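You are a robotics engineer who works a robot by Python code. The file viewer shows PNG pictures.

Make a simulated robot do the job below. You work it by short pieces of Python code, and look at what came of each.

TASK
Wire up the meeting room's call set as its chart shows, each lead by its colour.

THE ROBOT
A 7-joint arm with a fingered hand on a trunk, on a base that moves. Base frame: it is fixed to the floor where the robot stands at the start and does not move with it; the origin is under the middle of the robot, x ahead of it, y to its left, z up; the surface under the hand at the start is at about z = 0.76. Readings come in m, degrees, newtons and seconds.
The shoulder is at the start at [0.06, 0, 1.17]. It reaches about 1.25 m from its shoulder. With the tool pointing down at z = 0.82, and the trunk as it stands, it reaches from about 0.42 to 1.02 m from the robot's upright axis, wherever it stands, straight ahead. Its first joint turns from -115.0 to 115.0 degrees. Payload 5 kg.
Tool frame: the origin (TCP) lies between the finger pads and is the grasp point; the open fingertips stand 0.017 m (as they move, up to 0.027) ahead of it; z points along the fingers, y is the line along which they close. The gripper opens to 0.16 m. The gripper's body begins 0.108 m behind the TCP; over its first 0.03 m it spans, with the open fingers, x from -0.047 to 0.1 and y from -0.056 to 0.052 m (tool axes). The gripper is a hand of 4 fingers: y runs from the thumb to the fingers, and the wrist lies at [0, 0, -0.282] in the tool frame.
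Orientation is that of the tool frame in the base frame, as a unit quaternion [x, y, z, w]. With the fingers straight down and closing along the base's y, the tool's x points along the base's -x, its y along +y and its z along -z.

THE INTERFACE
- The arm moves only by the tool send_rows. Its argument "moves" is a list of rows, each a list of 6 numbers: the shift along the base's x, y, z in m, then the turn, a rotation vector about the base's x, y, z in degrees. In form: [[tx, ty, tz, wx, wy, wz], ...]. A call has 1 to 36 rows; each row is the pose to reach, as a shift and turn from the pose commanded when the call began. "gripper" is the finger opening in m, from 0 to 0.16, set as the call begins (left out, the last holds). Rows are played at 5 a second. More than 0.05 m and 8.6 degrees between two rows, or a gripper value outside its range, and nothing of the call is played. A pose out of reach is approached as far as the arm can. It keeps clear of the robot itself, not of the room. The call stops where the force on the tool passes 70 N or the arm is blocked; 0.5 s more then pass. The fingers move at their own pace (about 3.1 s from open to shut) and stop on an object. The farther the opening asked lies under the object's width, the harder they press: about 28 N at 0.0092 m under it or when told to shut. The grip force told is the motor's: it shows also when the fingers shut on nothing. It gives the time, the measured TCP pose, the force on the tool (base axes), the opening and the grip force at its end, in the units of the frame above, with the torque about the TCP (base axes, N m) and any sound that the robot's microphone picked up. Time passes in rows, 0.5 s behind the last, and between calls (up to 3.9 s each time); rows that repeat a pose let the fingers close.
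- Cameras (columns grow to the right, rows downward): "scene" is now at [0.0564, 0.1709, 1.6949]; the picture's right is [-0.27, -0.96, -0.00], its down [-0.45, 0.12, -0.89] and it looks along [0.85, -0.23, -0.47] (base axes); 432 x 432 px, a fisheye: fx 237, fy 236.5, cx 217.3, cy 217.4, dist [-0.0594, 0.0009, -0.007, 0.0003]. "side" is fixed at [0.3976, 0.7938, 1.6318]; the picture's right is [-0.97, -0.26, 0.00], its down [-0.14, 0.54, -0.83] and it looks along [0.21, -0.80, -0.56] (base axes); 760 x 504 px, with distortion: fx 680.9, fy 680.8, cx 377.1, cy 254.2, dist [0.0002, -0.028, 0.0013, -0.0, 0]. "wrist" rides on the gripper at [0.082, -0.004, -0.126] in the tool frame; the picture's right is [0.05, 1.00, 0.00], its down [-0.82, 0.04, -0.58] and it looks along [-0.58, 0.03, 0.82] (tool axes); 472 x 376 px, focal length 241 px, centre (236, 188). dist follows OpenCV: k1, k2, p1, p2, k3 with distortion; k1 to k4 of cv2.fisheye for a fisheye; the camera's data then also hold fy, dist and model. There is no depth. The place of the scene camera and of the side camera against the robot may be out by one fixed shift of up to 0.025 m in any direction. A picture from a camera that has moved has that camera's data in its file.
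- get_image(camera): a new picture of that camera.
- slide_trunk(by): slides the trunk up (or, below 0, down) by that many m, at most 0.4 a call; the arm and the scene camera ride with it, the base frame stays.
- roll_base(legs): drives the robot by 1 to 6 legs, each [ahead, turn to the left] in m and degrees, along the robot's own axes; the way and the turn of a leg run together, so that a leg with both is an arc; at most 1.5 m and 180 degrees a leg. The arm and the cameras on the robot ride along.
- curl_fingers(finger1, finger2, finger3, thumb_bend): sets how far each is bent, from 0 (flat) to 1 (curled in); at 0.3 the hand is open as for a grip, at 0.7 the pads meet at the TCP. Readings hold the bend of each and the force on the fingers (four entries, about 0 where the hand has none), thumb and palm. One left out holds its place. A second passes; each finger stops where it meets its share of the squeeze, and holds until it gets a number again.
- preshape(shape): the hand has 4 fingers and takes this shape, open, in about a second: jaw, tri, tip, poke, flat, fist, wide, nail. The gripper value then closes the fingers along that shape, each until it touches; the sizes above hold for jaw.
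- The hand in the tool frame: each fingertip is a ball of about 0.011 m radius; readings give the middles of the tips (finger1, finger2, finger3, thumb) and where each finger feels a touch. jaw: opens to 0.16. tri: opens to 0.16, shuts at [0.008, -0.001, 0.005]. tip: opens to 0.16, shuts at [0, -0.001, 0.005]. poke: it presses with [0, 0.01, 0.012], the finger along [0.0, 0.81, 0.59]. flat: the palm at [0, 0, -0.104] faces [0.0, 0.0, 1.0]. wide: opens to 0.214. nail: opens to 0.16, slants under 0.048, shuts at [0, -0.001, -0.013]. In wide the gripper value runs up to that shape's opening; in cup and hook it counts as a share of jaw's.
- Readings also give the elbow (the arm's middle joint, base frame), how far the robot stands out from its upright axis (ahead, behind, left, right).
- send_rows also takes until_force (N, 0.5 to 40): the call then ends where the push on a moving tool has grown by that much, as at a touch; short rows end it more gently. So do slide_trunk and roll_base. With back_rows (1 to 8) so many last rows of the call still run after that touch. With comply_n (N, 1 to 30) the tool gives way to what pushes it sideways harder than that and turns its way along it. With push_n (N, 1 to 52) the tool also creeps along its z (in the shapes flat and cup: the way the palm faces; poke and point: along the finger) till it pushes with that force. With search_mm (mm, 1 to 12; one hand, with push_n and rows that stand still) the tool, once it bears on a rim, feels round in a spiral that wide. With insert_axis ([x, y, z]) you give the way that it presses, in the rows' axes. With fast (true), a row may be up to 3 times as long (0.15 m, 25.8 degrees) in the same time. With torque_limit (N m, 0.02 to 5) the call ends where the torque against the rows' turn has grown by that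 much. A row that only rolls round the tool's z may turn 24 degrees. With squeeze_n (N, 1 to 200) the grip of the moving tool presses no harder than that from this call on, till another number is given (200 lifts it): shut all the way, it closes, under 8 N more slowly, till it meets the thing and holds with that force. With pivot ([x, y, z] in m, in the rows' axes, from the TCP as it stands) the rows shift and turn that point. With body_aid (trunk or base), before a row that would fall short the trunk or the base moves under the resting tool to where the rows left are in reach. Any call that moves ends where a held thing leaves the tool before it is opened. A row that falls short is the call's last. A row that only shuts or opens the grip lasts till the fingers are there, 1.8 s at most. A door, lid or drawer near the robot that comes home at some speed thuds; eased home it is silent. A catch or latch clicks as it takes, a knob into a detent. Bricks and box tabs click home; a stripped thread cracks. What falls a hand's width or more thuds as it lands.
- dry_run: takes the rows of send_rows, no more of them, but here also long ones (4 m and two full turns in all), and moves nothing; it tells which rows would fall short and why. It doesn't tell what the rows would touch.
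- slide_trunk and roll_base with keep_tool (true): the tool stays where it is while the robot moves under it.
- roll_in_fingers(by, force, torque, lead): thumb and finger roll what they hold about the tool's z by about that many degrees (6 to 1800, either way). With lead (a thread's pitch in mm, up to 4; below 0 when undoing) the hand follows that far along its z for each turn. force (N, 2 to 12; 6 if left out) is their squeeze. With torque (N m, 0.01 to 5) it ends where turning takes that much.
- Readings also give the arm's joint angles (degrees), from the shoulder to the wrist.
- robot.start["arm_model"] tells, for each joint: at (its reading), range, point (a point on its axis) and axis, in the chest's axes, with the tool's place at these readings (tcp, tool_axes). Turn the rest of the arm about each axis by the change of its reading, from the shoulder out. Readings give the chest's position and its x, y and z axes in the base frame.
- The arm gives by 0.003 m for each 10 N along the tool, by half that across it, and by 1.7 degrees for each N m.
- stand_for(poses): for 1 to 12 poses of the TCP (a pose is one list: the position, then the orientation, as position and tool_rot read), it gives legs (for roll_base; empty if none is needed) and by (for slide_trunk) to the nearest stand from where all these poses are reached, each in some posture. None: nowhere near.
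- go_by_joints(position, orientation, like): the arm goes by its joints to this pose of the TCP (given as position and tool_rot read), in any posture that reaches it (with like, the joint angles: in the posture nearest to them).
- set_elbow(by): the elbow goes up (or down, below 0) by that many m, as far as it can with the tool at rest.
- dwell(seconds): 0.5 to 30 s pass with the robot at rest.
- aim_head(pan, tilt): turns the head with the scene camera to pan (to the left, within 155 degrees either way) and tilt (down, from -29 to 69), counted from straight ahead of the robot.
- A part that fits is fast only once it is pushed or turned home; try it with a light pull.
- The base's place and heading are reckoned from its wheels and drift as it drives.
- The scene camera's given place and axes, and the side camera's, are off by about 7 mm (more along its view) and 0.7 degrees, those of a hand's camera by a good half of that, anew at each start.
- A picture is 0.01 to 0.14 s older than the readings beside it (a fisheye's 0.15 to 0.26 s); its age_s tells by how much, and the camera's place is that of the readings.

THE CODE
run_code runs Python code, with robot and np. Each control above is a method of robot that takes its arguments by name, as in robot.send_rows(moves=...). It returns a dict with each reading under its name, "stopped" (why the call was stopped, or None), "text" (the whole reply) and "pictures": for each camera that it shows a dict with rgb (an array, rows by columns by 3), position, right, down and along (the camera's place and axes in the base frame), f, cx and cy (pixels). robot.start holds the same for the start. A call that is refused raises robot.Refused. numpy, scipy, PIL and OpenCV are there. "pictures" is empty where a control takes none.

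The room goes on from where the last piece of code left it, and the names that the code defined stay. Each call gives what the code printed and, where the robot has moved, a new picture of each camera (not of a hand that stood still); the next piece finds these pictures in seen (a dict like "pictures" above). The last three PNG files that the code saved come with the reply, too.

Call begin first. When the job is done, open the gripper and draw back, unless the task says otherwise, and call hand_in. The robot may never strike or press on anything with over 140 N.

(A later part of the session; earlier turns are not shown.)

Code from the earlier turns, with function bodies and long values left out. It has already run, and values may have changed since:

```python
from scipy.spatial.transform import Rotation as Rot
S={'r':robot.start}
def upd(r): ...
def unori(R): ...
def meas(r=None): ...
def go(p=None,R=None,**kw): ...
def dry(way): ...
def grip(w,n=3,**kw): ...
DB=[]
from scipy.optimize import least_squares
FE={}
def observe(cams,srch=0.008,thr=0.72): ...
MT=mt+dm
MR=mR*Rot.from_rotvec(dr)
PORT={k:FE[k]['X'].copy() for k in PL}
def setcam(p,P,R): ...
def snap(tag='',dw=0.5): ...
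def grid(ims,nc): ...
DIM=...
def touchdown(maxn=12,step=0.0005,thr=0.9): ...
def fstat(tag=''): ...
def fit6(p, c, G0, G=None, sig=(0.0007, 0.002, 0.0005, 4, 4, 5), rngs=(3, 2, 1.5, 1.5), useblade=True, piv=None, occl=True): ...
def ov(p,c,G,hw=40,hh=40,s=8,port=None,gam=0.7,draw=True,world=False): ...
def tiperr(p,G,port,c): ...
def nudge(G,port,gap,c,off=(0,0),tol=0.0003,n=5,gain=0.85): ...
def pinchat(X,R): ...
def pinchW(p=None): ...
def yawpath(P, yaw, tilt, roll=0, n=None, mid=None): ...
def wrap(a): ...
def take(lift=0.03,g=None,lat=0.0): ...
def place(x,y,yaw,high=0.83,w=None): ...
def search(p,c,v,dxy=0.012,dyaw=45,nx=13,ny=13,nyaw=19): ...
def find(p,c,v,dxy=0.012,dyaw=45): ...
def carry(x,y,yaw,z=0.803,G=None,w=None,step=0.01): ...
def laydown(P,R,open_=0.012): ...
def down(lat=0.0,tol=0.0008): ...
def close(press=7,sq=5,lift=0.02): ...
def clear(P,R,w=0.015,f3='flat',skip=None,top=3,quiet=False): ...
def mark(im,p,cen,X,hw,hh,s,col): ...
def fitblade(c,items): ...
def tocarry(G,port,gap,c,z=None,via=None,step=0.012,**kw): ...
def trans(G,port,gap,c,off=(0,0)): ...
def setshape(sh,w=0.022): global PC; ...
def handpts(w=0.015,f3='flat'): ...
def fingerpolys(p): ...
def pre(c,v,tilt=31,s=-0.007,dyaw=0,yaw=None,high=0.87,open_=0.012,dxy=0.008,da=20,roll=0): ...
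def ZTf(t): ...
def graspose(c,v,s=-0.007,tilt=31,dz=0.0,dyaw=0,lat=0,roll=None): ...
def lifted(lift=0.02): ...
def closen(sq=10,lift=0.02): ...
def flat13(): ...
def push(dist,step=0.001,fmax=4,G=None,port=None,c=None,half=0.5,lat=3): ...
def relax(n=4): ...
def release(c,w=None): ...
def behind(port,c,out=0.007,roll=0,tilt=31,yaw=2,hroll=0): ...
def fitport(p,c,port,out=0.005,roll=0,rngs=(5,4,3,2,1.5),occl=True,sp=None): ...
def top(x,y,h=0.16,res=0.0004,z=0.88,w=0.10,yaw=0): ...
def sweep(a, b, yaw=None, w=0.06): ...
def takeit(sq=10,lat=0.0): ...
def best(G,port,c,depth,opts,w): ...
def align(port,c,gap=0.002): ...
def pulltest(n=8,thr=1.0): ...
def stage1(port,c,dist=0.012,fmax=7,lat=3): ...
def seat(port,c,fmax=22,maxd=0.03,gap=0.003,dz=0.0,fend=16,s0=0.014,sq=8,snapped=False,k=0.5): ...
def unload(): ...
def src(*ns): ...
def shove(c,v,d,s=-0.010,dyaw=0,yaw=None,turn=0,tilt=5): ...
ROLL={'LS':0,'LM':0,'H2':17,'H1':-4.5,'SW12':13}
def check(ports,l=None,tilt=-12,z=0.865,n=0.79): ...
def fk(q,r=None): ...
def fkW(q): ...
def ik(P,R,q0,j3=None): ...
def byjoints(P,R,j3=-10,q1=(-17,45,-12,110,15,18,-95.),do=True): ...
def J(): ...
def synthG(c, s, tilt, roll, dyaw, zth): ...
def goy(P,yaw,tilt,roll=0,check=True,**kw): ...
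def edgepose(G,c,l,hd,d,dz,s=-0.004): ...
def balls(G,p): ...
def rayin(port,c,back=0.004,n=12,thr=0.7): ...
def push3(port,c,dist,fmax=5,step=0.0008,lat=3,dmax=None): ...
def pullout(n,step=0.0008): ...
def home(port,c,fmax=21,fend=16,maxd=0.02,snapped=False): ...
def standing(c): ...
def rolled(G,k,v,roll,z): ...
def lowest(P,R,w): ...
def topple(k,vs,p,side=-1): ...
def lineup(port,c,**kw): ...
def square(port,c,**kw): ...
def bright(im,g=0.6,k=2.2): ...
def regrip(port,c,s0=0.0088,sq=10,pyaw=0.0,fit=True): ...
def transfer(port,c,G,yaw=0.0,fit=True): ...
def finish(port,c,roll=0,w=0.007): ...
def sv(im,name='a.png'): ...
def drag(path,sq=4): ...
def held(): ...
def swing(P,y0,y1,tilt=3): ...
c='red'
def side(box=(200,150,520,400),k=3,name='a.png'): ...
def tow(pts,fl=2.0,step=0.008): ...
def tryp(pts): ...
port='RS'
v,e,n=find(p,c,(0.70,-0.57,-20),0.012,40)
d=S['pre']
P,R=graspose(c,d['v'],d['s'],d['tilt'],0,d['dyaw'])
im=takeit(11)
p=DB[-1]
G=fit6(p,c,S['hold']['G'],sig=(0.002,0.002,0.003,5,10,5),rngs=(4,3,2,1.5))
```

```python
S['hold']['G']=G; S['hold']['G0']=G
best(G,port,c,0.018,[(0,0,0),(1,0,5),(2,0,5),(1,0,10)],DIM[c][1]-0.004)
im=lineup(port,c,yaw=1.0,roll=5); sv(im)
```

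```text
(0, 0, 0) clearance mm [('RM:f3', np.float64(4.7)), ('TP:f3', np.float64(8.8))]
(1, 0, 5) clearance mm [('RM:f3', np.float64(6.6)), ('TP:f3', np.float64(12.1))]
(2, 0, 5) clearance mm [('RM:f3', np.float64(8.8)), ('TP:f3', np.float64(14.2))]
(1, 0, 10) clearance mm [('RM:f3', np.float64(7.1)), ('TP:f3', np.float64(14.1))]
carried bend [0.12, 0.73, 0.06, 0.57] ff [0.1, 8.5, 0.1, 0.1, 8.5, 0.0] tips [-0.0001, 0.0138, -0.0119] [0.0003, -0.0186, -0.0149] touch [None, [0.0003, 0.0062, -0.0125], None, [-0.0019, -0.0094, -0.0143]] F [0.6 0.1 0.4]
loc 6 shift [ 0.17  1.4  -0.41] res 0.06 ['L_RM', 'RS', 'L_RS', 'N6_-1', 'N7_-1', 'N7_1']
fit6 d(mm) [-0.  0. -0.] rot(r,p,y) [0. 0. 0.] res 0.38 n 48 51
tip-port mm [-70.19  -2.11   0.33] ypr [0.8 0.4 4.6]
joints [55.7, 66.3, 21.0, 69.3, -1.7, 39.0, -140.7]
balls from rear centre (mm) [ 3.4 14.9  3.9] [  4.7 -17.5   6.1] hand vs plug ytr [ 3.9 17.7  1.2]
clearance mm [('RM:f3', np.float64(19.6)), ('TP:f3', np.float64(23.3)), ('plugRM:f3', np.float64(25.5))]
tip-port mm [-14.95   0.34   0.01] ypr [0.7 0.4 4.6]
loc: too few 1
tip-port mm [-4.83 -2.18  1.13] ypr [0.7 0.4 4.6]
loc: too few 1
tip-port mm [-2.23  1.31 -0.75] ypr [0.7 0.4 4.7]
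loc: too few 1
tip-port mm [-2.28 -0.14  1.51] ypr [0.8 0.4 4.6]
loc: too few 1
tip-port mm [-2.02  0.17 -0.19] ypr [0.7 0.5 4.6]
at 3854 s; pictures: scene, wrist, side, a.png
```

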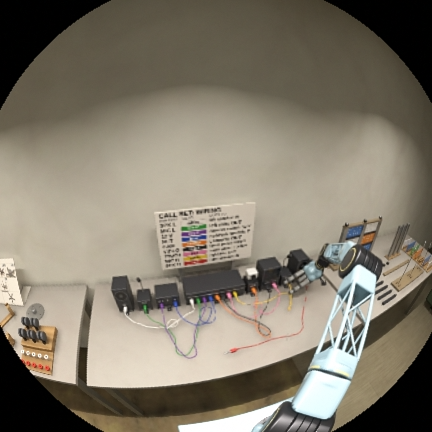

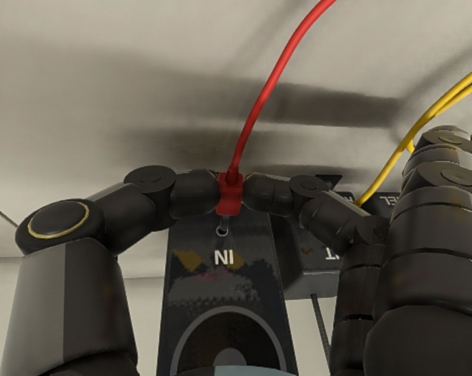

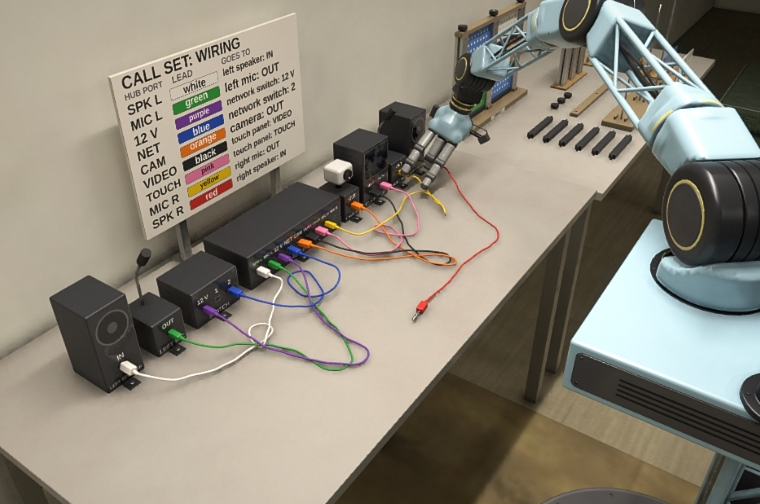

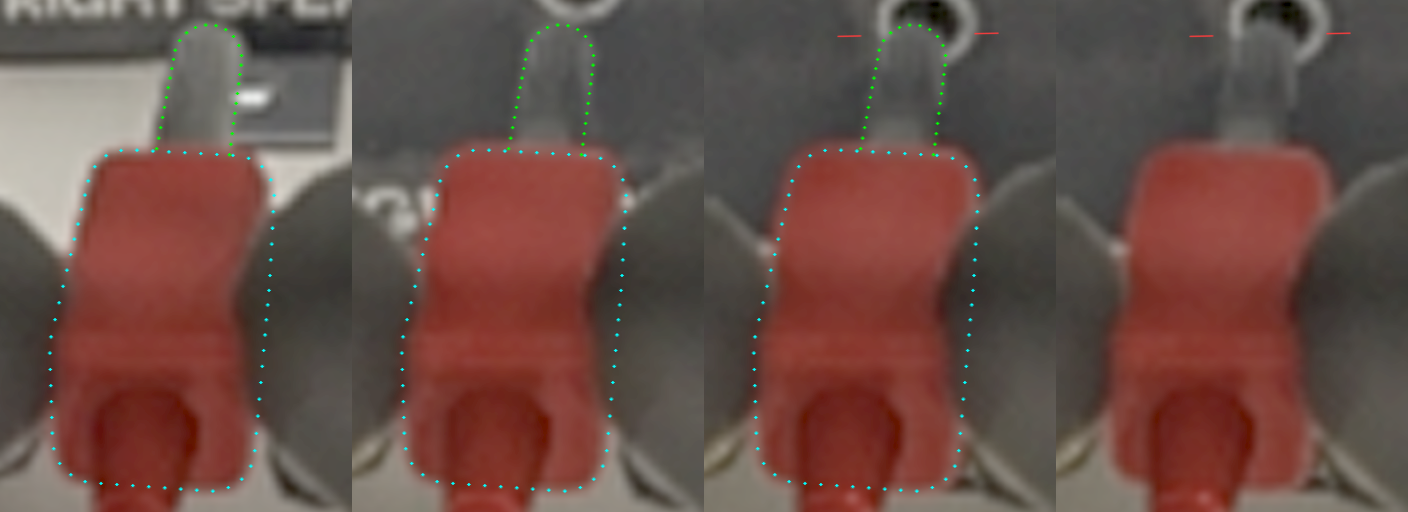

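```python
def loc(p,verbose=True):
    for it,sr in enumerate((0.005,0.0025)):
        ob=observe({0:p},sr,0.75)
        if len(ob)<1: print('loc: too few',len(ob)); return p
        Xs=np.array([FE[o[1]]['X'] for o in ob]); uv=np.array([o[2] for o in ob]); P0,R0_=p['tcp']
        def f(x):
            R=Rot.from_rotvec(x[3:])*R0_; Xc=(R*MR).inv().apply(Xs-(P0+x[:3]+R.apply(MT)))
            return np.r_[((240.9*Xc[:,:2]/Xc[:,2:]+[236,188]-uv)/0.15).ravel(),x[:3]/0.0006,x[3:]/0.001]
        s=least_squares(f,np.zeros(6),loss='soft_l1',f_scale=2,x_scale=0.001); setcam(p,P0+s.x[:3],Rot.from_rotvec(s.x[3:])*R0_)
    if verbose or len(ob)<2: print('loc',len(ob),'shift',(s.x[:3]*1000).round(2),'res',np.median(abs(s.fun[:-6])*.15).round(2),[o[1] for o in ob])
    return p
p=DB[-1]; loc(p); tiperr(p,G,port,c)
p=nudge(G,port,0.002,c,n=4,gain=0.7)
sv(np.hstack([ov(p,c,G,22,40,10,port=port,draw=d,gam=0.6) for d in(1,0)]))
```

```text
loc 1 shift [-0.38  0.87 -1.06] res 0.03 ['L_RS']
tip-port mm [-2.4   1.05 -1.25] ypr [0.7 0.5 4.6]
loc 1 shift [-0.15  0.12 -0.37] res 0.01 ['L_RS']
tip-port mm [-1.67 -0.43 -0.23] ypr [0.8 0.3 4.5]
loc 1 shift [-0.12  0.04 -0.33] res 0.01 ['L_RS']
tip-port mm [-1.68 -0.41 -0.25] ypr [0.8 0.3 4.5]
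loc 1 shift [-0.13  0.05 -0.34] res 0.01 ['L_RS']
tip-port mm [-1.69 -0.4  -0.21] ypr [0.8 0.3 4.5]
loc 1 shift [-0.16  1.47 -0.16] res 0.03 ['L_RS']
tip-port mm [-2.84  0.6  -0.36] ypr [0.8 0.4 4.6]
at 3858 s; pictures: scene, wrist, side, a.png
```

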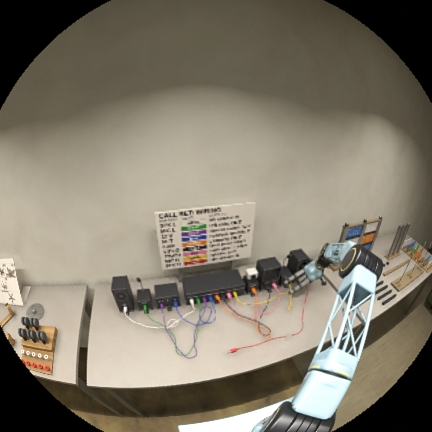

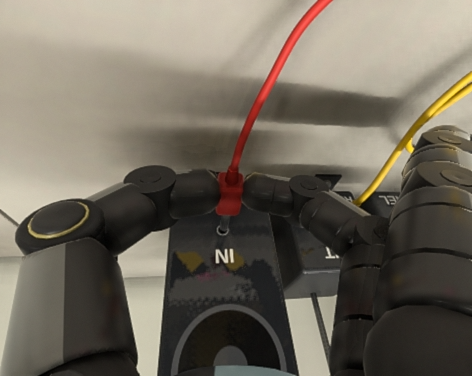

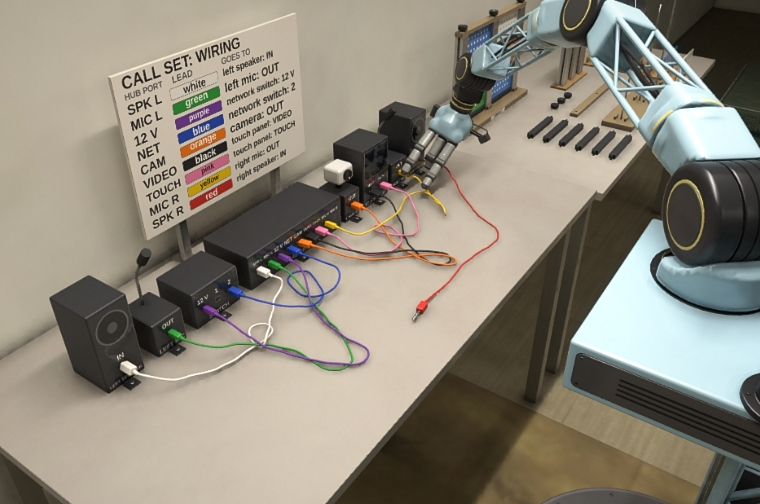

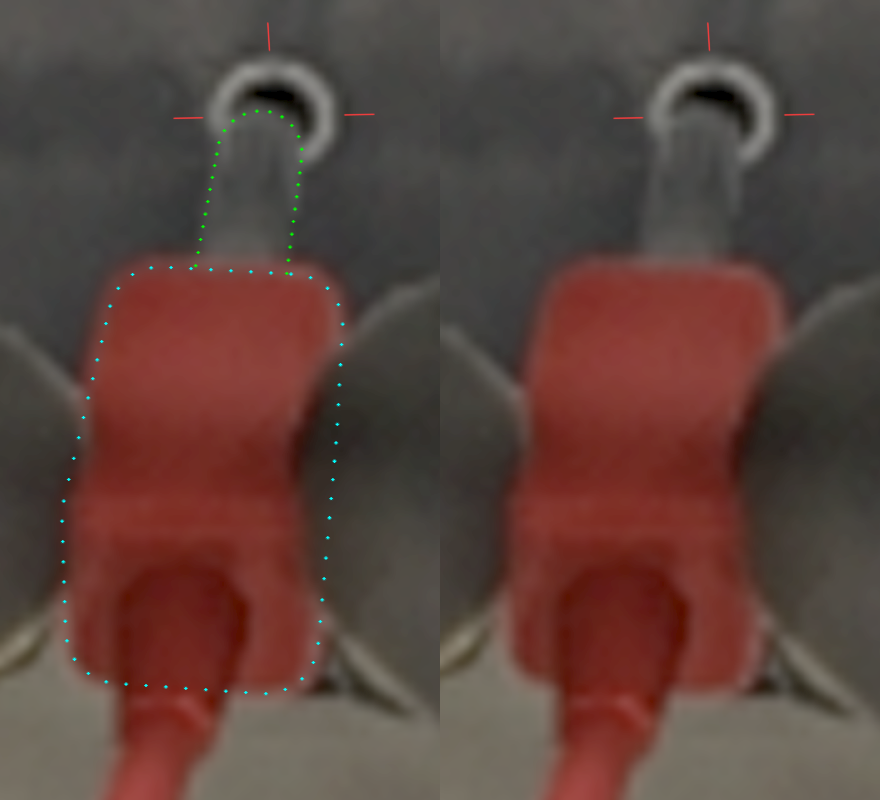

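```python
go(S['cmd'][0]+[0,-0.0004,0.0002],quiet=True)
e,im=push3(port,c,0.022,fmax=6,dmax=18,step=0.0012); sv(im)
```

```text
-2.3:[-0.1 -0.1 -0.2] f2 8.4 th 8.4 | -0.0:[-0.5 0.0 -0.2] f2 8.6 th 8.5 | 1.6:[-0.3 0.0 -0.2] f2 8.4 th 8.5 | 3.1:[-0.0 0.1 0.0] f2 8.6 th 8.4 | 3.0:[-0.3 0.1 -0.0] f2 8.5 th 8.4 | 4.0:[0.1 0.2 0.1] f2 8.6 th 8.5 | 5.3:[-0.0 0.2 0.1] f2 8.6 th 8.3 | 6.5:[-0.2 0.1 -0.4] f2 8.6 th 8.5 | 6.9:[-0.1 0.5 -0.3] f2 8.7 th 8.4 | 6.9:[-0.1 0.5 -0.4] f2 8.6 th 8.3 | 9.7:[-0.1 -0.0 -0.1] f2 8.7 th 8.6 | 11.1:[-0.5 -0.1 0.0] f2 8.6 th 8.8 | 11.3:[-1.5 0.3 -0.1] f2 8.7 th 8.5 | 12.3:[-2.6 0.3 -0.3] f2 8.8 th 8.8 | 14.6:[-4.1 0.2 -0.0] f2 9.0 th 9.0 | 15.2:[-3.6 0.0 0.4] f2 9.0 th 9.1 | 16.9:[-3.2 -0.3 0.0] f2 9.1 th 9.2 | 18.2:[-3.0 -0.1 -0.0] f2 9.1 th 9.5
loc 1 shift [-0.31  1.16 -0.51] res 0.03 ['L_RS']
tip-port mm [17.13  0.17 -0.71] ypr [0.7 0.4 4.6]
 bend [0.12, 0.73, 0.06, 0.57] ff [0.0, 9.2, 0.0, 0.0, 9.4, 0.1] tips [-0.0001, 0.0138, -0.0119] [0.0003, -0.0186, -0.0149] touch [None, [0.0, 0.0061, -0.0126], None, [-0.001, -0.0091, -0.0137]] F [-3.1 -0.1  0.3]
at 3879 s; pictures: scene, wrist, side, a.png
```

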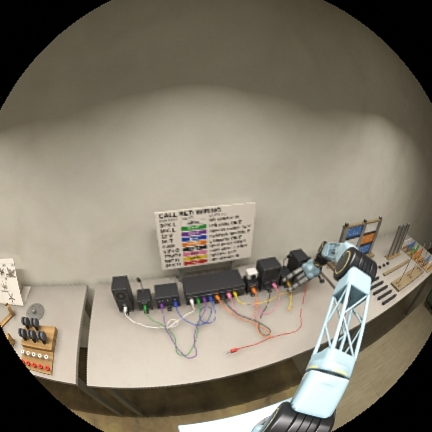

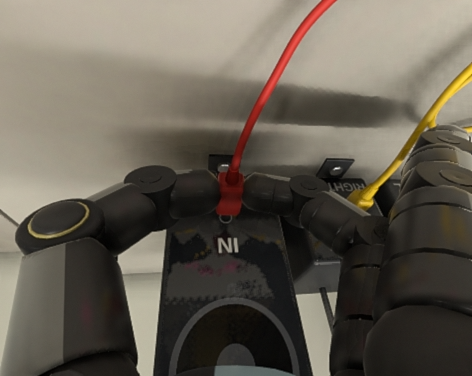

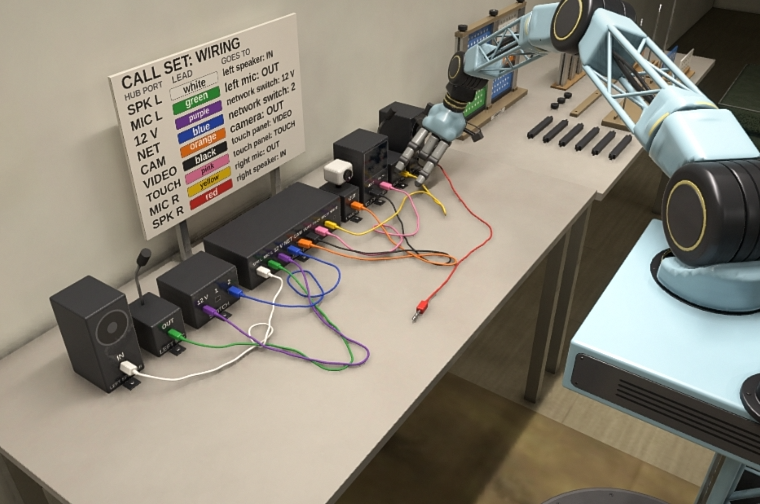

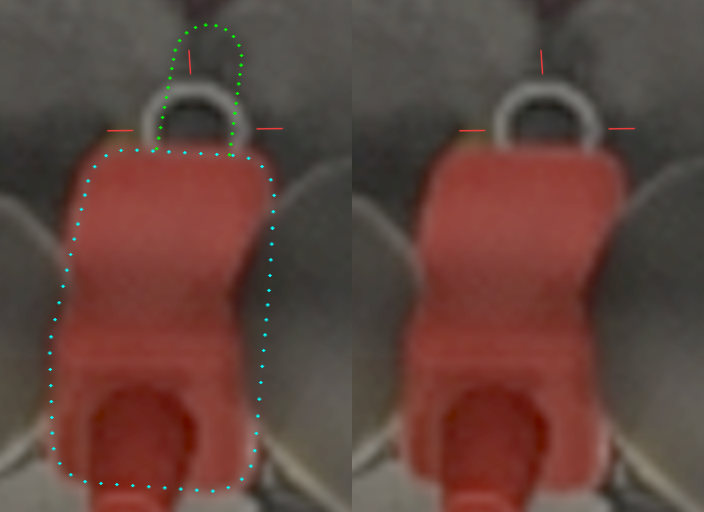

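```python
release(c,DIM[c][1]+0.007)
im=behind(port,c,0.0127,5); sv(im); J()
R=S['beh']['R']; clear(pinchat(PORT[port]+[-0.036,0,0],R),R,0.003,skip=port,top=3)
```

```text
open bend [0.03, 0.7, 0.01, 0.55] ff [0.0, 0.0, 0.0, 0.0, 0.0, 0.0] tips [0.0001, 0.0206, -0.0122] [-0.0002, -0.0246, -0.0142] touch None F [-0.3  0.  -0.4]
loc 4 shift [ 0.39  0.54 -0.02] res 0.07 ['L_RS', 'N5_-1', 'N6_-1', 'N6_1']
fitport RS out mm 12.5 roll 3.3 pitch 2.8 yaw 1.2 res 0.08 66
joints [58.3, 64.6, 26.4, 74.9, 1.2, 22.7, -143.7]
clearance mm [('RM:f3', np.float64(13.9)), ('TP:f3', np.float64(17.9)), ('RS:th', np.float64(23.6))]
at 3895 s; pictures: scene, wrist, side, a.png
```

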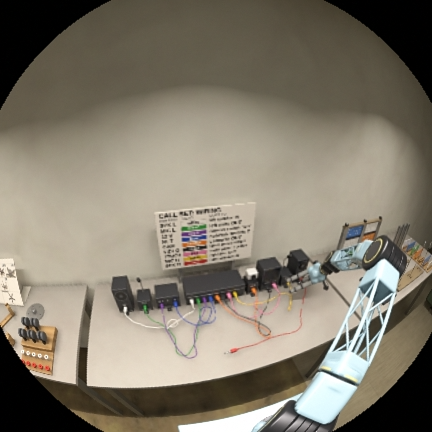

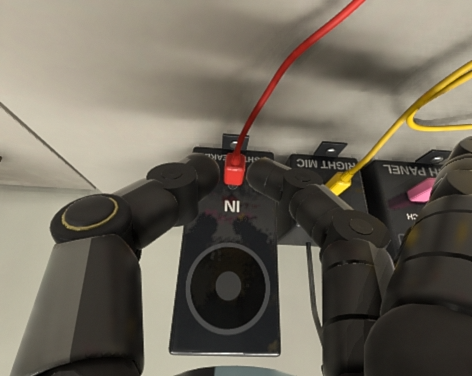

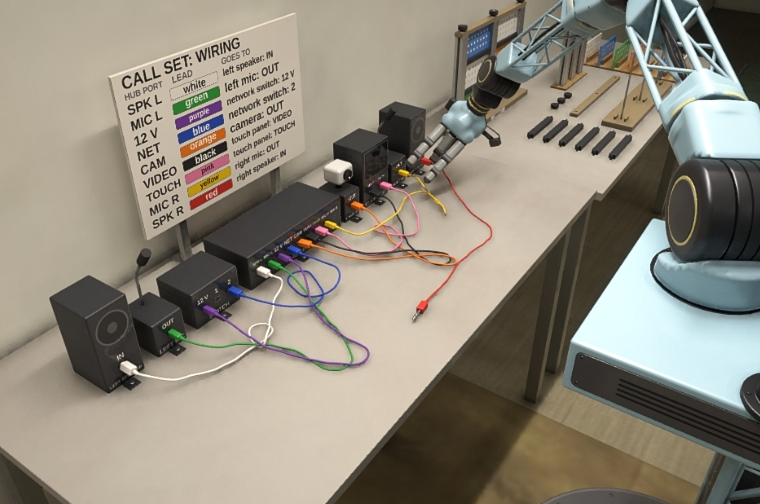

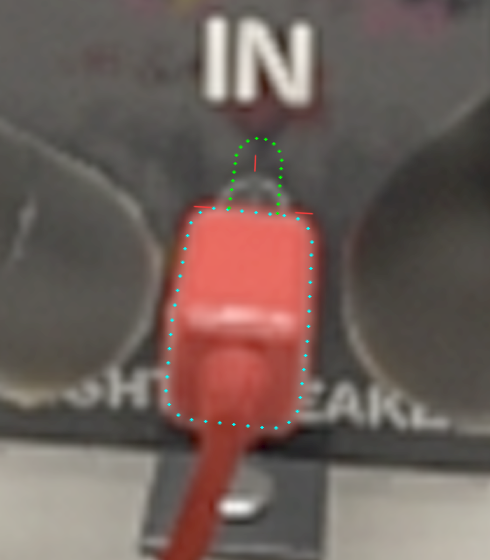

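```python
sn,im=seat(port,c,maxd=0.035); print(sn); sv(im)
if sn:
    im=finish(port,c,4); ROLL['RS']=4; sv(im,'b.png')
```

```text
clearance mm [('RM:f3', np.float64(17.9)), ('TP:f3', np.float64(21.4))]
on relief bend [0.16, 0.7, 0.13, 0.7] ff [0.0, 4.6, 0.1, 0.1, 4.9, 0.1] tips [-0.0003, 0.0108, 0.007] [-0.0006, -0.0126, 0.0048] touch [None, [-0.0018, 0.0024, 0.007], None, [-0.0009, -0.0028, 0.0052]] F [-0.4  0.3 -0.1]
flat bend [0.06, 0.7, 0.13, 0.7] ff [0.1, 4.9, 0.0, 0.1, 5.2, 0.1] tips [-0.0003, 0.0108, 0.007] [0.0005, -0.0127, 0.0044] touch [None, [-0.0012, 0.0032, 0.0068], None, [-0.0013, -0.0034, 0.0067]] F [-0.9 -0.1  0. ]
start [-54.6  -0.9  -1. ] [-0.5  0.3 -0.3]
-54:[-2.8 0.1 -0.0] | -52:[-3.2 0.1 0.2] | -52:[-4.1 -0.2 -0.1] | -51:[-5.3 -0.2 0.2] | -51:[-7.3 0.3 0.1] | -49:[-8.4 0.3 0.0] | -49:[-9.3 0.2 0.1] | -49:[-10.5 0.1 -0.0] | -49:[-11.6 0.4 0.1] | -47:[-9.1 0.2 0.2] | -47:[-8.6 0.3 0.0] | -43:[-8.9 0.3 -0.1] | -43:[-8.9 0.0 -0.0] | -42:[-9.1 -0.1 -0.3] | -42:[-8.9 0.1 -0.3] | -41:[-9.1 0.3 -0.2] | -38:[-9.0 0.3 -0.1]['heard: snap'] | -38:[-9.2 0.3 -0.4] | -38:[-10.7 0.8 -0.5] | -38:[-12.2 0.7 -0.6] | -38:[-14.6 0.2 0.0] | -38:[-16.7 0.5 -0.9]
end bend [0.0, 0.7, 0.13, 0.7] ff [0.0, 7.9, 0.0, 0.0, 7.6, 0.1] tips [-0.0003, 0.0108, 0.007] [0.0005, -0.0127, 0.0044] touch [None, [-0.0009, 0.0029, 0.0062], None, [-0.0002, -0.0028, 0.0057]] F [-16.7   0.5  -0.9]
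True
fitport RS out mm -1.0 roll 2.0 pitch 0.3 yaw -0.3 res 0.1 76
at 3938 s; pictures: scene, wrist, side, a.png, b.png
```

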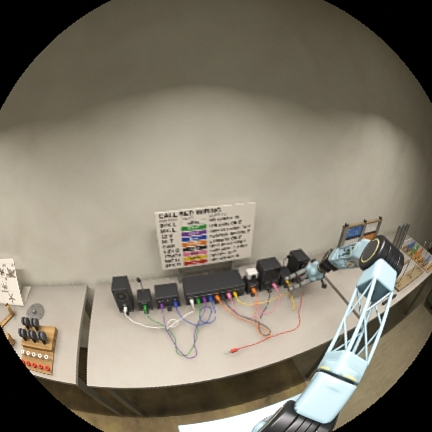

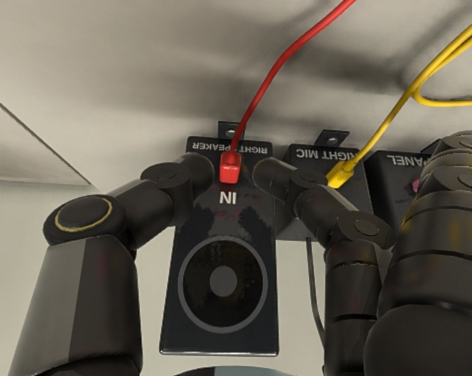

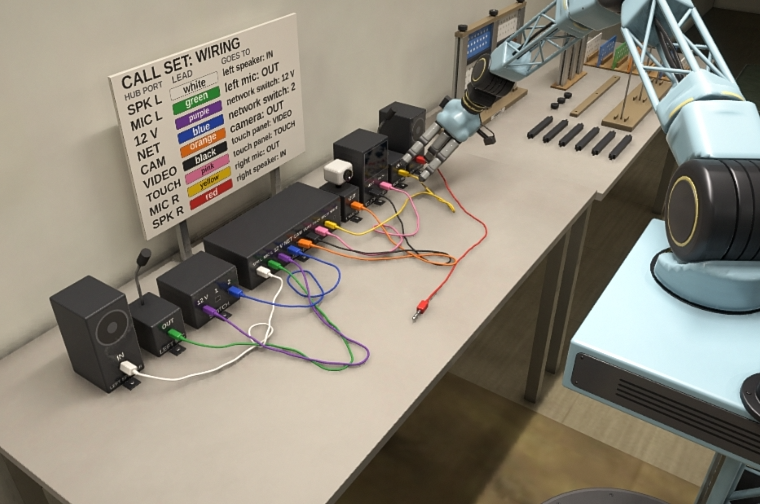

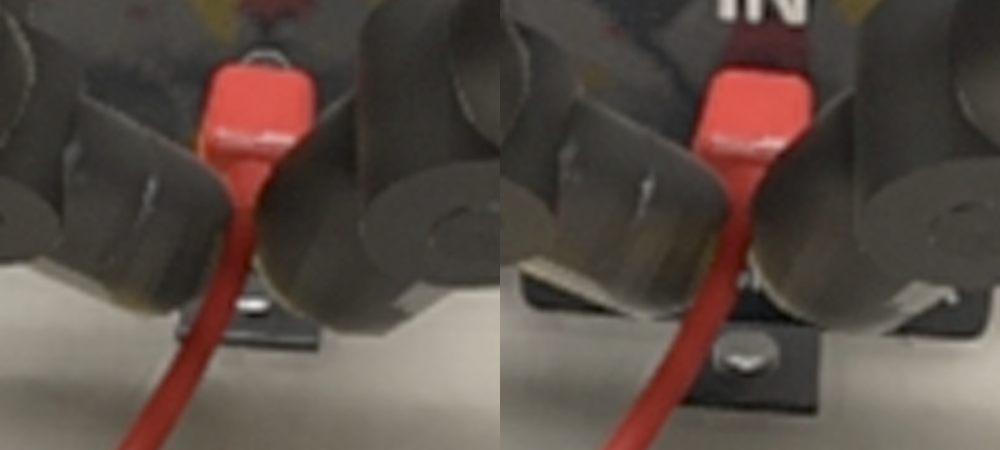

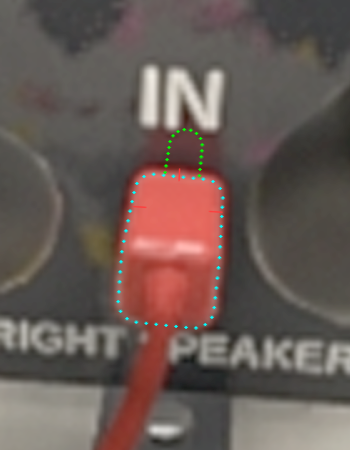

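```python
go(S['cmd'][0]+[-0.06,0,0.06],step=0.015,quiet=True)
p,im=top(0.56,-0.12,h=0.26,res=0.0007,z=1.02,w=0.14); sv(im,'a.png'); J()
vR1,e,n=find(p,c,(0.52,-0.02,98),0.03); print(vR1,e,n)
S['shape']='nail'; Gr=synthG('red',-0.003,13.5,4,3,0.006)
print('H9 nail'); best(Gr,'H9','red',0.017,[(0,0,0),(2,0,10),(0,0,15),(2,0,15),(2,0,20),(0,0,24)],DIM['red'][1]-0.004)
S['shape']='tip'
```

```text
joints [23.8, 17.6, 11.3, 124.0, -5.6, 38.6, -98.9]
[ 0.5421 -0.0302 96.0137] 0.3470694577597333 80
H9 nail
(0, 0, 0) clearance mm [('relH8:f2', np.float64(-0.2)), ('plugH8:f2', np.float64(5.5))]
(2, 0, 10) clearance mm [('plugCAM:th', np.float64(2.6)), ('relCAM:th', np.float64(2.9))]
(0, 0, 15) clearance mm [('relCAM:th', np.float64(-0.5)), ('plugCAM:th', np.float64(2.9))]
(2, 0, 15) clearance mm [('relCAM:th', np.float64(-2.2)), ('plugCAM:th', np.float64(0.3))]
(2, 0, 20) clearance mm [('relCAM:th', np.float64(-6.9)), ('plugCAM:th', np.float64(-1.3))]
(0, 0, 24) clearance mm [('relCAM:th', np.float64(-8.5)), ('plugCAM:th', np.float64(0.7))]
at 3944 s; pictures: scene, wrist, side, a.png
```

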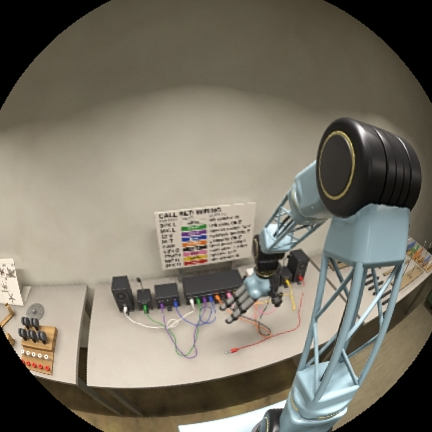

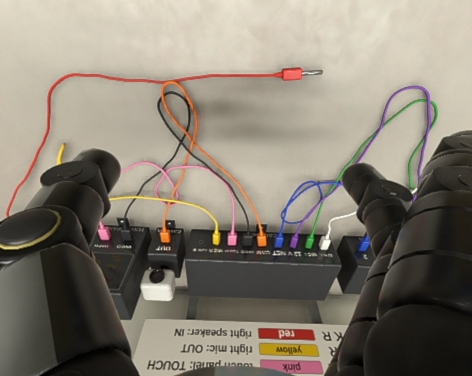

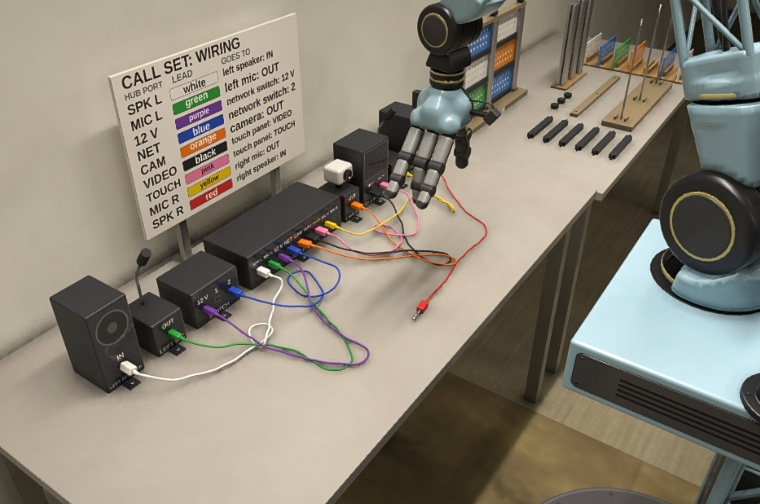

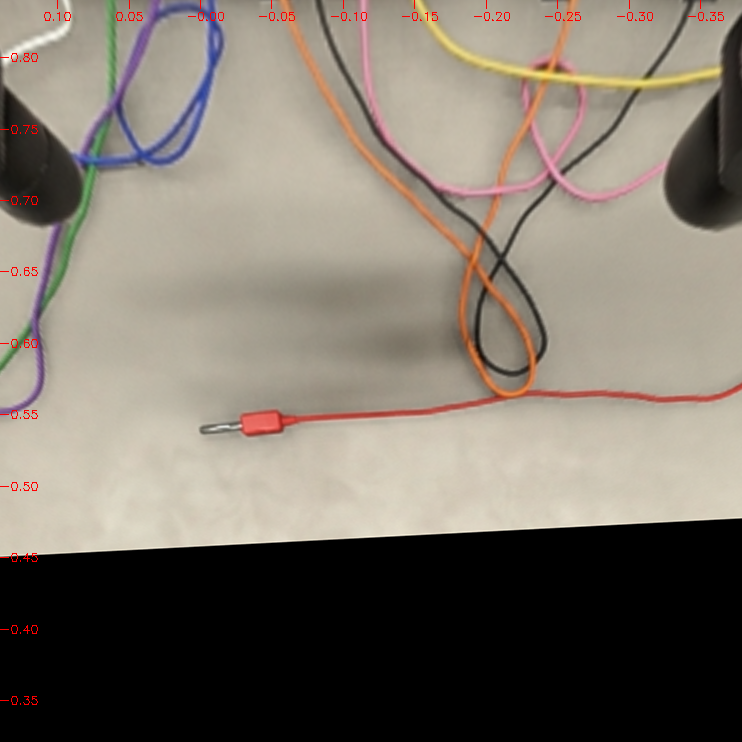

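```python
go(np.array([0.545,-0.05,0.90]),step=0.015,quiet=True); setshape('nail',0.026)
goy((0.545,-0.055,0.87),98,3,0,quiet=True); J()
im=pre(c,vR1,tilt=13.5,s=-0.0035,open_=0.011,roll=4.0,dyaw=3,yaw=99); sv(im,'a.png'); J()
print(unori(meas()[1]),unori(S['cmd'][1]),meas()[0]-S['cmd'][0])
d=S['pre']; P,R=graspose(c,d['v'],d['s'],d['tilt'],0,d['dyaw']); print([ (P+R.apply(t)).round(4) for t in d['p']['tips']]); print(dry([(P,R)]))
```

```text
joints [38.8, 37.1, 35.1, 129.1, -41.6, 26.0, -159.2]
pre [ 0.5385 -0.0309 97.6857] 0.23 80 w 0.0264
clearance mm [('relH5:th', np.float64(191.9)), ('relH6:th', np.float64(193.7))]
joints [49.9, 55.1, 44.1, 123.2, -50.2, 32.3, -158.6]
[98.9673 13.6703  3.9126] [99.0137 13.5     4.    ] [ 0.0001 -0.0038  0.0007]
[array([ 0.4242, -0.1073,  0.7769]), array([ 0.5188, -0.0587,  0.7747]), array([ 0.4155, -0.0493,  0.7917]), array([ 0.5675, -0.0502,  0.7725])]
every row is in reach
fingertips at the last pose, as now bent (base frame): [[0.458, -0.281, 0.776], [0.562, -0.268, 0.775], [0.468, -0.224, 0.791], [0.611, -0.276, 0.773]]
at 3957 s; pictures: scene, wrist, side, a.png
```

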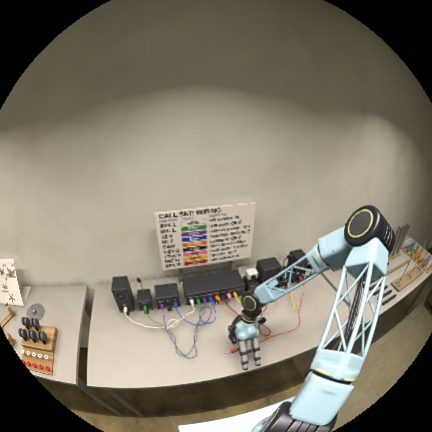

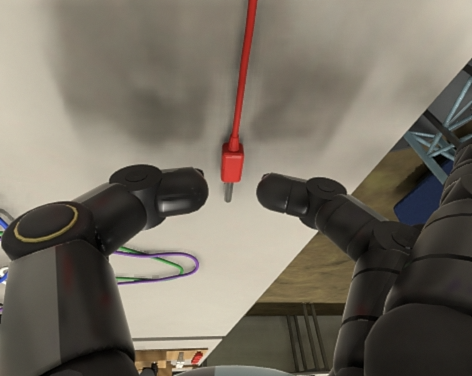

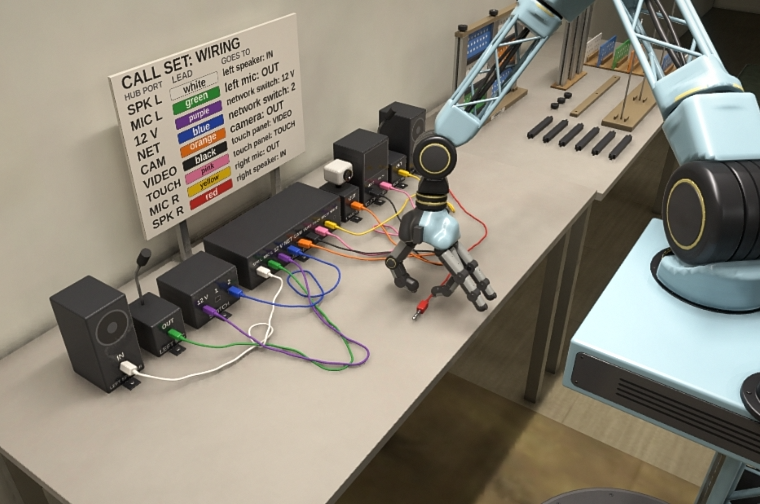

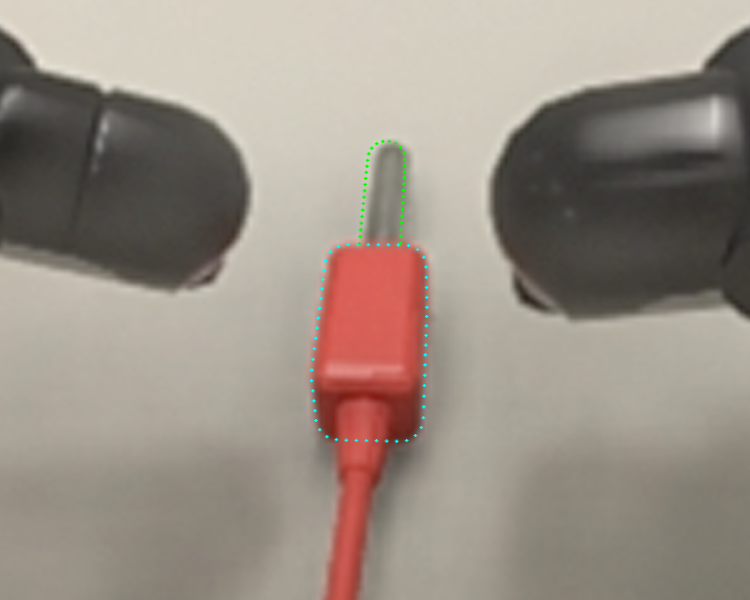

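```python
im=takeit(11); sv(im); J()
port='H9'
if S['hold']['held']: best(S['hold']['G'],port,c,0.017,[(0,0,0),(1,0,5),(2,0,5),(1,0,8),(2,0,10)],DIM[c][1]-0.004)
```

```text
touchdown 1 [ 0.5405 -0.0508  0.762 ] [-0.21  0.67  3.58] [0.0, 0.1, 0.0, 0.0, 3.4, 0.1] [None, None, None, [0.0081, -0.0252, -0.0016]]
down [ 0.5391 -0.029  97.4318] 0.28 80 s -3.5 lat 1.0 h 6.3
closed bend [0.13, 0.73, 0.27, 0.57] ff [3.6, 10.0, 0.0, 0.1, 10.1, 0.0] tips [0.0003, 0.0137, -0.0116] [-0.0001, -0.019, -0.0147] touch [[0.032, 0.1122, 0.0035], [-0.0003, 0.0068, -0.0117], None, [0.0001, -0.0085, -0.0131]] F [-1.9 -0.4  3.4]
lift bend [0.24, 0.73, 0.23, 0.57] ff [0.0, 5.5, 0.0, 0.0, 5.3, 0.0] tips [0.0001, 0.0147, -0.0113] [-0.0002, -0.0195, -0.0139] touch [None, [0.0, 0.0068, -0.012], None, [0.0007, -0.0091, -0.013]] F [ 0.6  0.3 -0.3]
fit6 d(mm) [ 0.65 -0.35 -0.2 ] rot(r,p,y) [0.8 0.4 0.6] res 0.15 n 56 57
balls from rear centre (mm) [ 2.6 16.1  5.6] [  3.6 -18.2   6.4] hand vs plug ytr [ 2.6 14.1  2.9]
flat bend [0.01, 0.73, 0.0, 0.57] ff [0.0, 5.3, 0.0, 0.0, 5.3, 0.1] tips [0.0001, 0.0147, -0.0113] [-0.0002, -0.0195, -0.0139] touch [None, [-0.0001, 0.0065, -0.0119], None, [0.0008, -0.0095, -0.0135]] F [-0.1 -0.1 -0.2]
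joints [49.0, 55.4, 43.5, 123.4, -51.3, 32.1, -158.8]
(0, 0, 0) clearance mm [('relH8:f2', np.float64(-2.3)), ('plugH8:f2', np.float64(1.0))]
(1, 0, 5) clearance mm [('relH8:f2', np.float64(0.5)), ('plugH8:f2', np.float64(2.6))]
(2, 0, 5) clearance mm [('relH8:f2', np.float64(1.1)), ('plugH8:f2', np.float64(3.2))]
(1, 0, 8) clearance mm [('relH8:f2', np.float64(1.9)), ('plugH8:f2', np.float64(3.4))]
(2, 0, 10) clearance mm [('plugCAM:th', np.float64(2.6)), ('relH8:f2', np.float64(3.4))]
at 3971 s; pictures: scene, wrist, side, a.png
```

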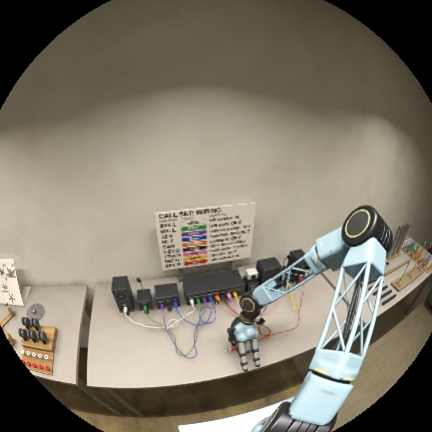

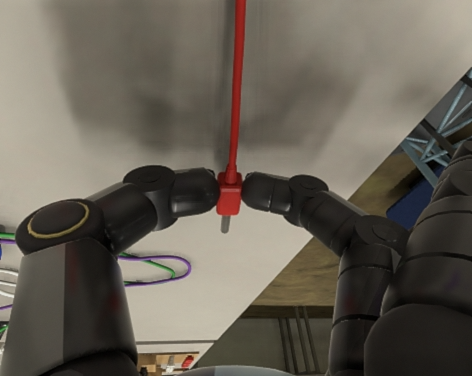

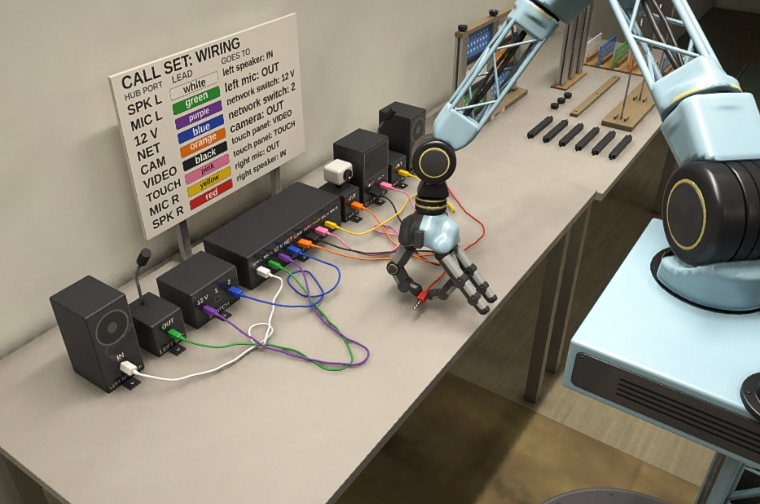

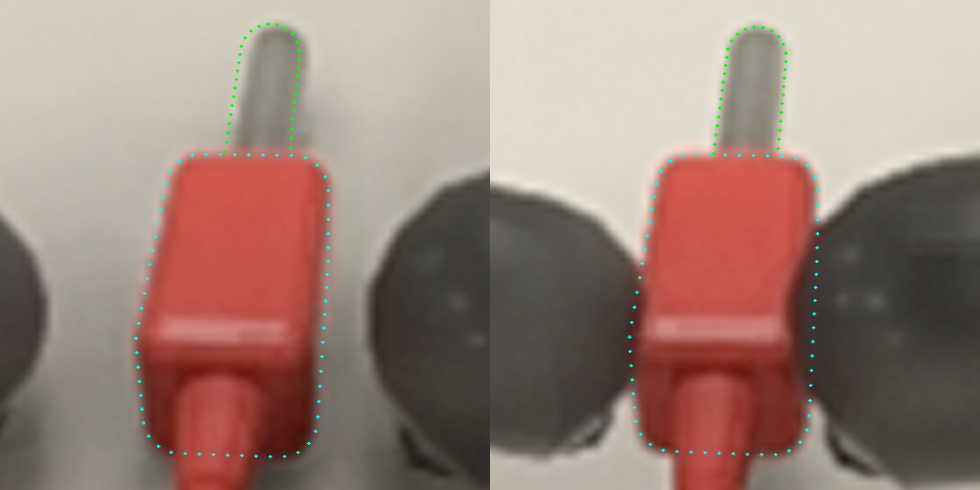

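```python
grip(0.0,3,squeeze_n=19); upd(robot.dwell(seconds=1.0)); fstat('re'); flat13()
assert 6.5<S['r']['finger forces'][1]<12
go(np.r_[S['cmd'][0][:2],0.81],step=0.006,quiet=True); assert held()
for P,y in [((0.60,-0.08,0.83),60),((0.66,-0.13,0.845),25),((0.70,-0.17,0.85),5)]:
    goy(P,y,12,4,step=0.008,astep=3,quiet=True); J(); assert held()
p=snap('hold'); G=fit6(p,c,S['hold']['G0'],S['hold']['G'],sig=(0.001,0.002,0.001,5,10,5),rngs=(4,3,2,1.5)); balls(G,p); sv(ov(p,c,G,45,35,7),'b.png'); S['hold']['G']=G
best(G,port,c,0.017,[(1,0,5),(2,0,5),(1.5,0,8),(2,0,10)],DIM[c][1]-0.004)
```

```text
re bend [0.25, 0.73, 0.26, 0.57] ff [0.0, 8.3, 0.0, 0.0, 8.4, 0.0] tips [0.0003, 0.0142, -0.0116] [-0.0001, -0.019, -0.0136] touch [None, [-0.0002, 0.0053, -0.0126], None, [-0.0001, -0.0088, -0.0134]] F [-0.2 -0.  -0.3]
flat bend [0.0, 0.73, 0.0, 0.57] ff [0.0, 8.3, 0.0, 0.1, 8.3, 0.0] tips [0.0003, 0.0142, -0.0116] [-0.0001, -0.019, -0.0136] touch [None, [-0.0003, 0.0062, -0.012], None, [0.0007, -0.0093, -0.0127]] F [ 0.3 -0.  -0.4]
joints [47.6, 48.0, 39.0, 121.0, -38.5, 24.5, -132.4]
joints [41.5, 44.4, 29.6, 116.2, -28.2, 19.2, -108.8]
joints [36.7, 44.1, 22.8, 111.2, -22.3, 18.8, -95.3]
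fit6 d(mm) [ 0.58 -0.06 -0.17] rot(r,p,y) [-0.4 -0.8  0.8] res 0.14 n 47 59
balls from rear centre (mm) [ 2.7 15.3  6.1] [  3.6 -18.    5.8] hand vs plug ytr [ 2.4 13.   4. ]
(1, 0, 5) clearance mm [('relH8:f2', np.float64(1.1)), ('plugH8:f2', np.float64(2.7))]
(2, 0, 5) clearance mm [('relH8:f2', np.float64(1.7)), ('plugH8:f2', np.float64(3.3))]
(1.5, 0, 8) clearance mm [('relH8:f2', np.float64(2.8)), ('plugCAM:th', np.float64(3.5))]
(2, 0, 10) clearance mm [('plugCAM:th', np.float64(1.6)), ('relH8:f2', np.float64(4.0))]
at 3985 s; pictures: scene, wrist, side, b.png
```

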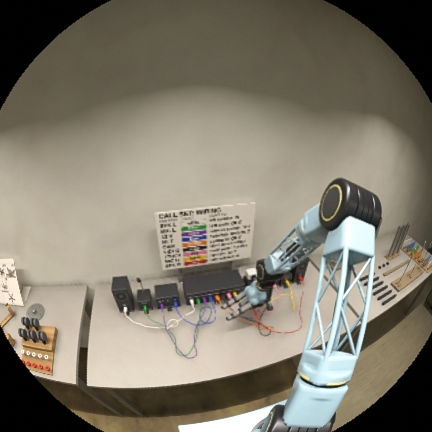

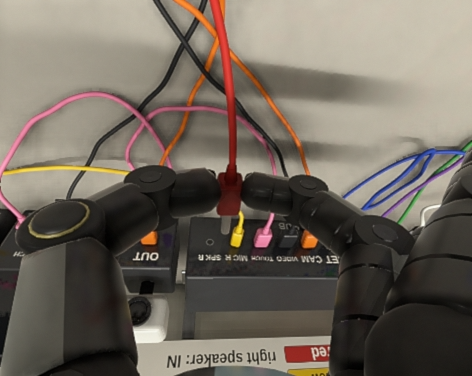

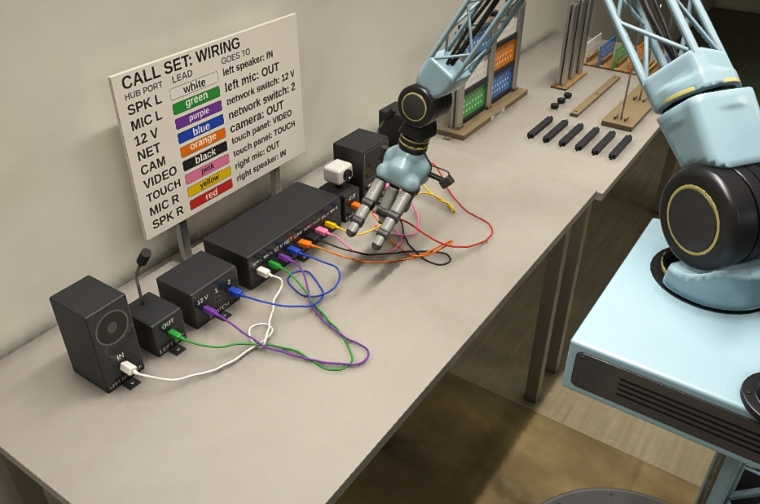

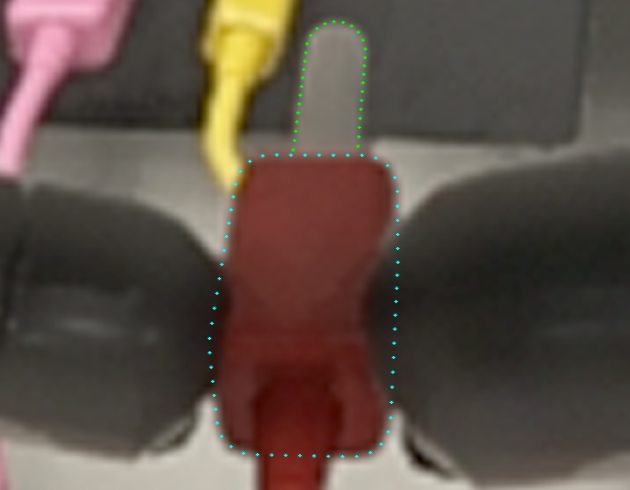

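```python
p=tocarry(G,port,0.022,c,z=0.84,step=0.008,yaw=1.5,roll=7.5); J(); G=S['hold']['G']; balls(G,p)
pB=trans(G,port,0.006,c); pC=nudge(G,port,0.002,c,n=4,gain=0.7); fstat()
sv(grid([ov(x,c,G,22,40,8,port=port,draw=d,gam=0.55) for x,d in((p,1),(pB,1),(pC,1),(pC,0))],4))
```

```text
carried bend [0.0, 0.73, 0.0, 0.57] ff [0.1, 8.1, 0.0, 0.0, 8.3, 0.1] tips [0.0003, 0.0142, -0.0116] [-0.0001, -0.019, -0.0136] touch [None, [0.0, 0.0059, -0.0127], None, [-0.0001, -0.0096, -0.0133]] F [-0.7  0.4  0.1]
loc 4 shift [ 0.09  0.43 -0.17] res 0.05 ['L_H8', 'H9', 'L_H9', 'L_CAM']
fit6 d(mm) [-0.08  0.03 -0.12] rot(r,p,y) [-0.9 -2.2  0.6] res 0.05 n 53 9
tip-port mm [-22.    -3.41   1.38] ypr [1.  1.8 6.7]
joints [40.3, 58.2, 29.5, 94.5, -19.8, 25.1, -100.3]
balls from rear centre (mm) [ 3.3 15.2  6.2] [  4.3 -18.1   5.5] hand vs plug ytr [ 2.5 11.6  4.6]
tip-port mm [-6.53 -0.18  0.45] ypr [1.  1.9 6.6]
tip-port mm [-3.22  0.08  0.13] ypr [1.  1.9 6.8]
tip-port mm [-2.38 -0.33 -0.03] ypr [1.  1.9 6.8]
tip-port mm [-1.98  0.54 -0.27] ypr [1.1 1.9 6.8]
tip-port mm [-1.99  0.55 -0.28] ypr [1.1 1.9 6.8]
 bend [0.0, 0.73, 0.0, 0.57] ff [0.1, 8.2, 0.0, 0.1, 8.3, 0.0] tips [0.0003, 0.0142, -0.0116] [-0.0001, -0.019, -0.0136] touch [None, [0.0004, 0.0061, -0.0123], None, [0.0002, -0.009, -0.0133]] F [-0.   0.3  0.1]
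at 3996 s; pictures: scene, wrist, side, a.png
```

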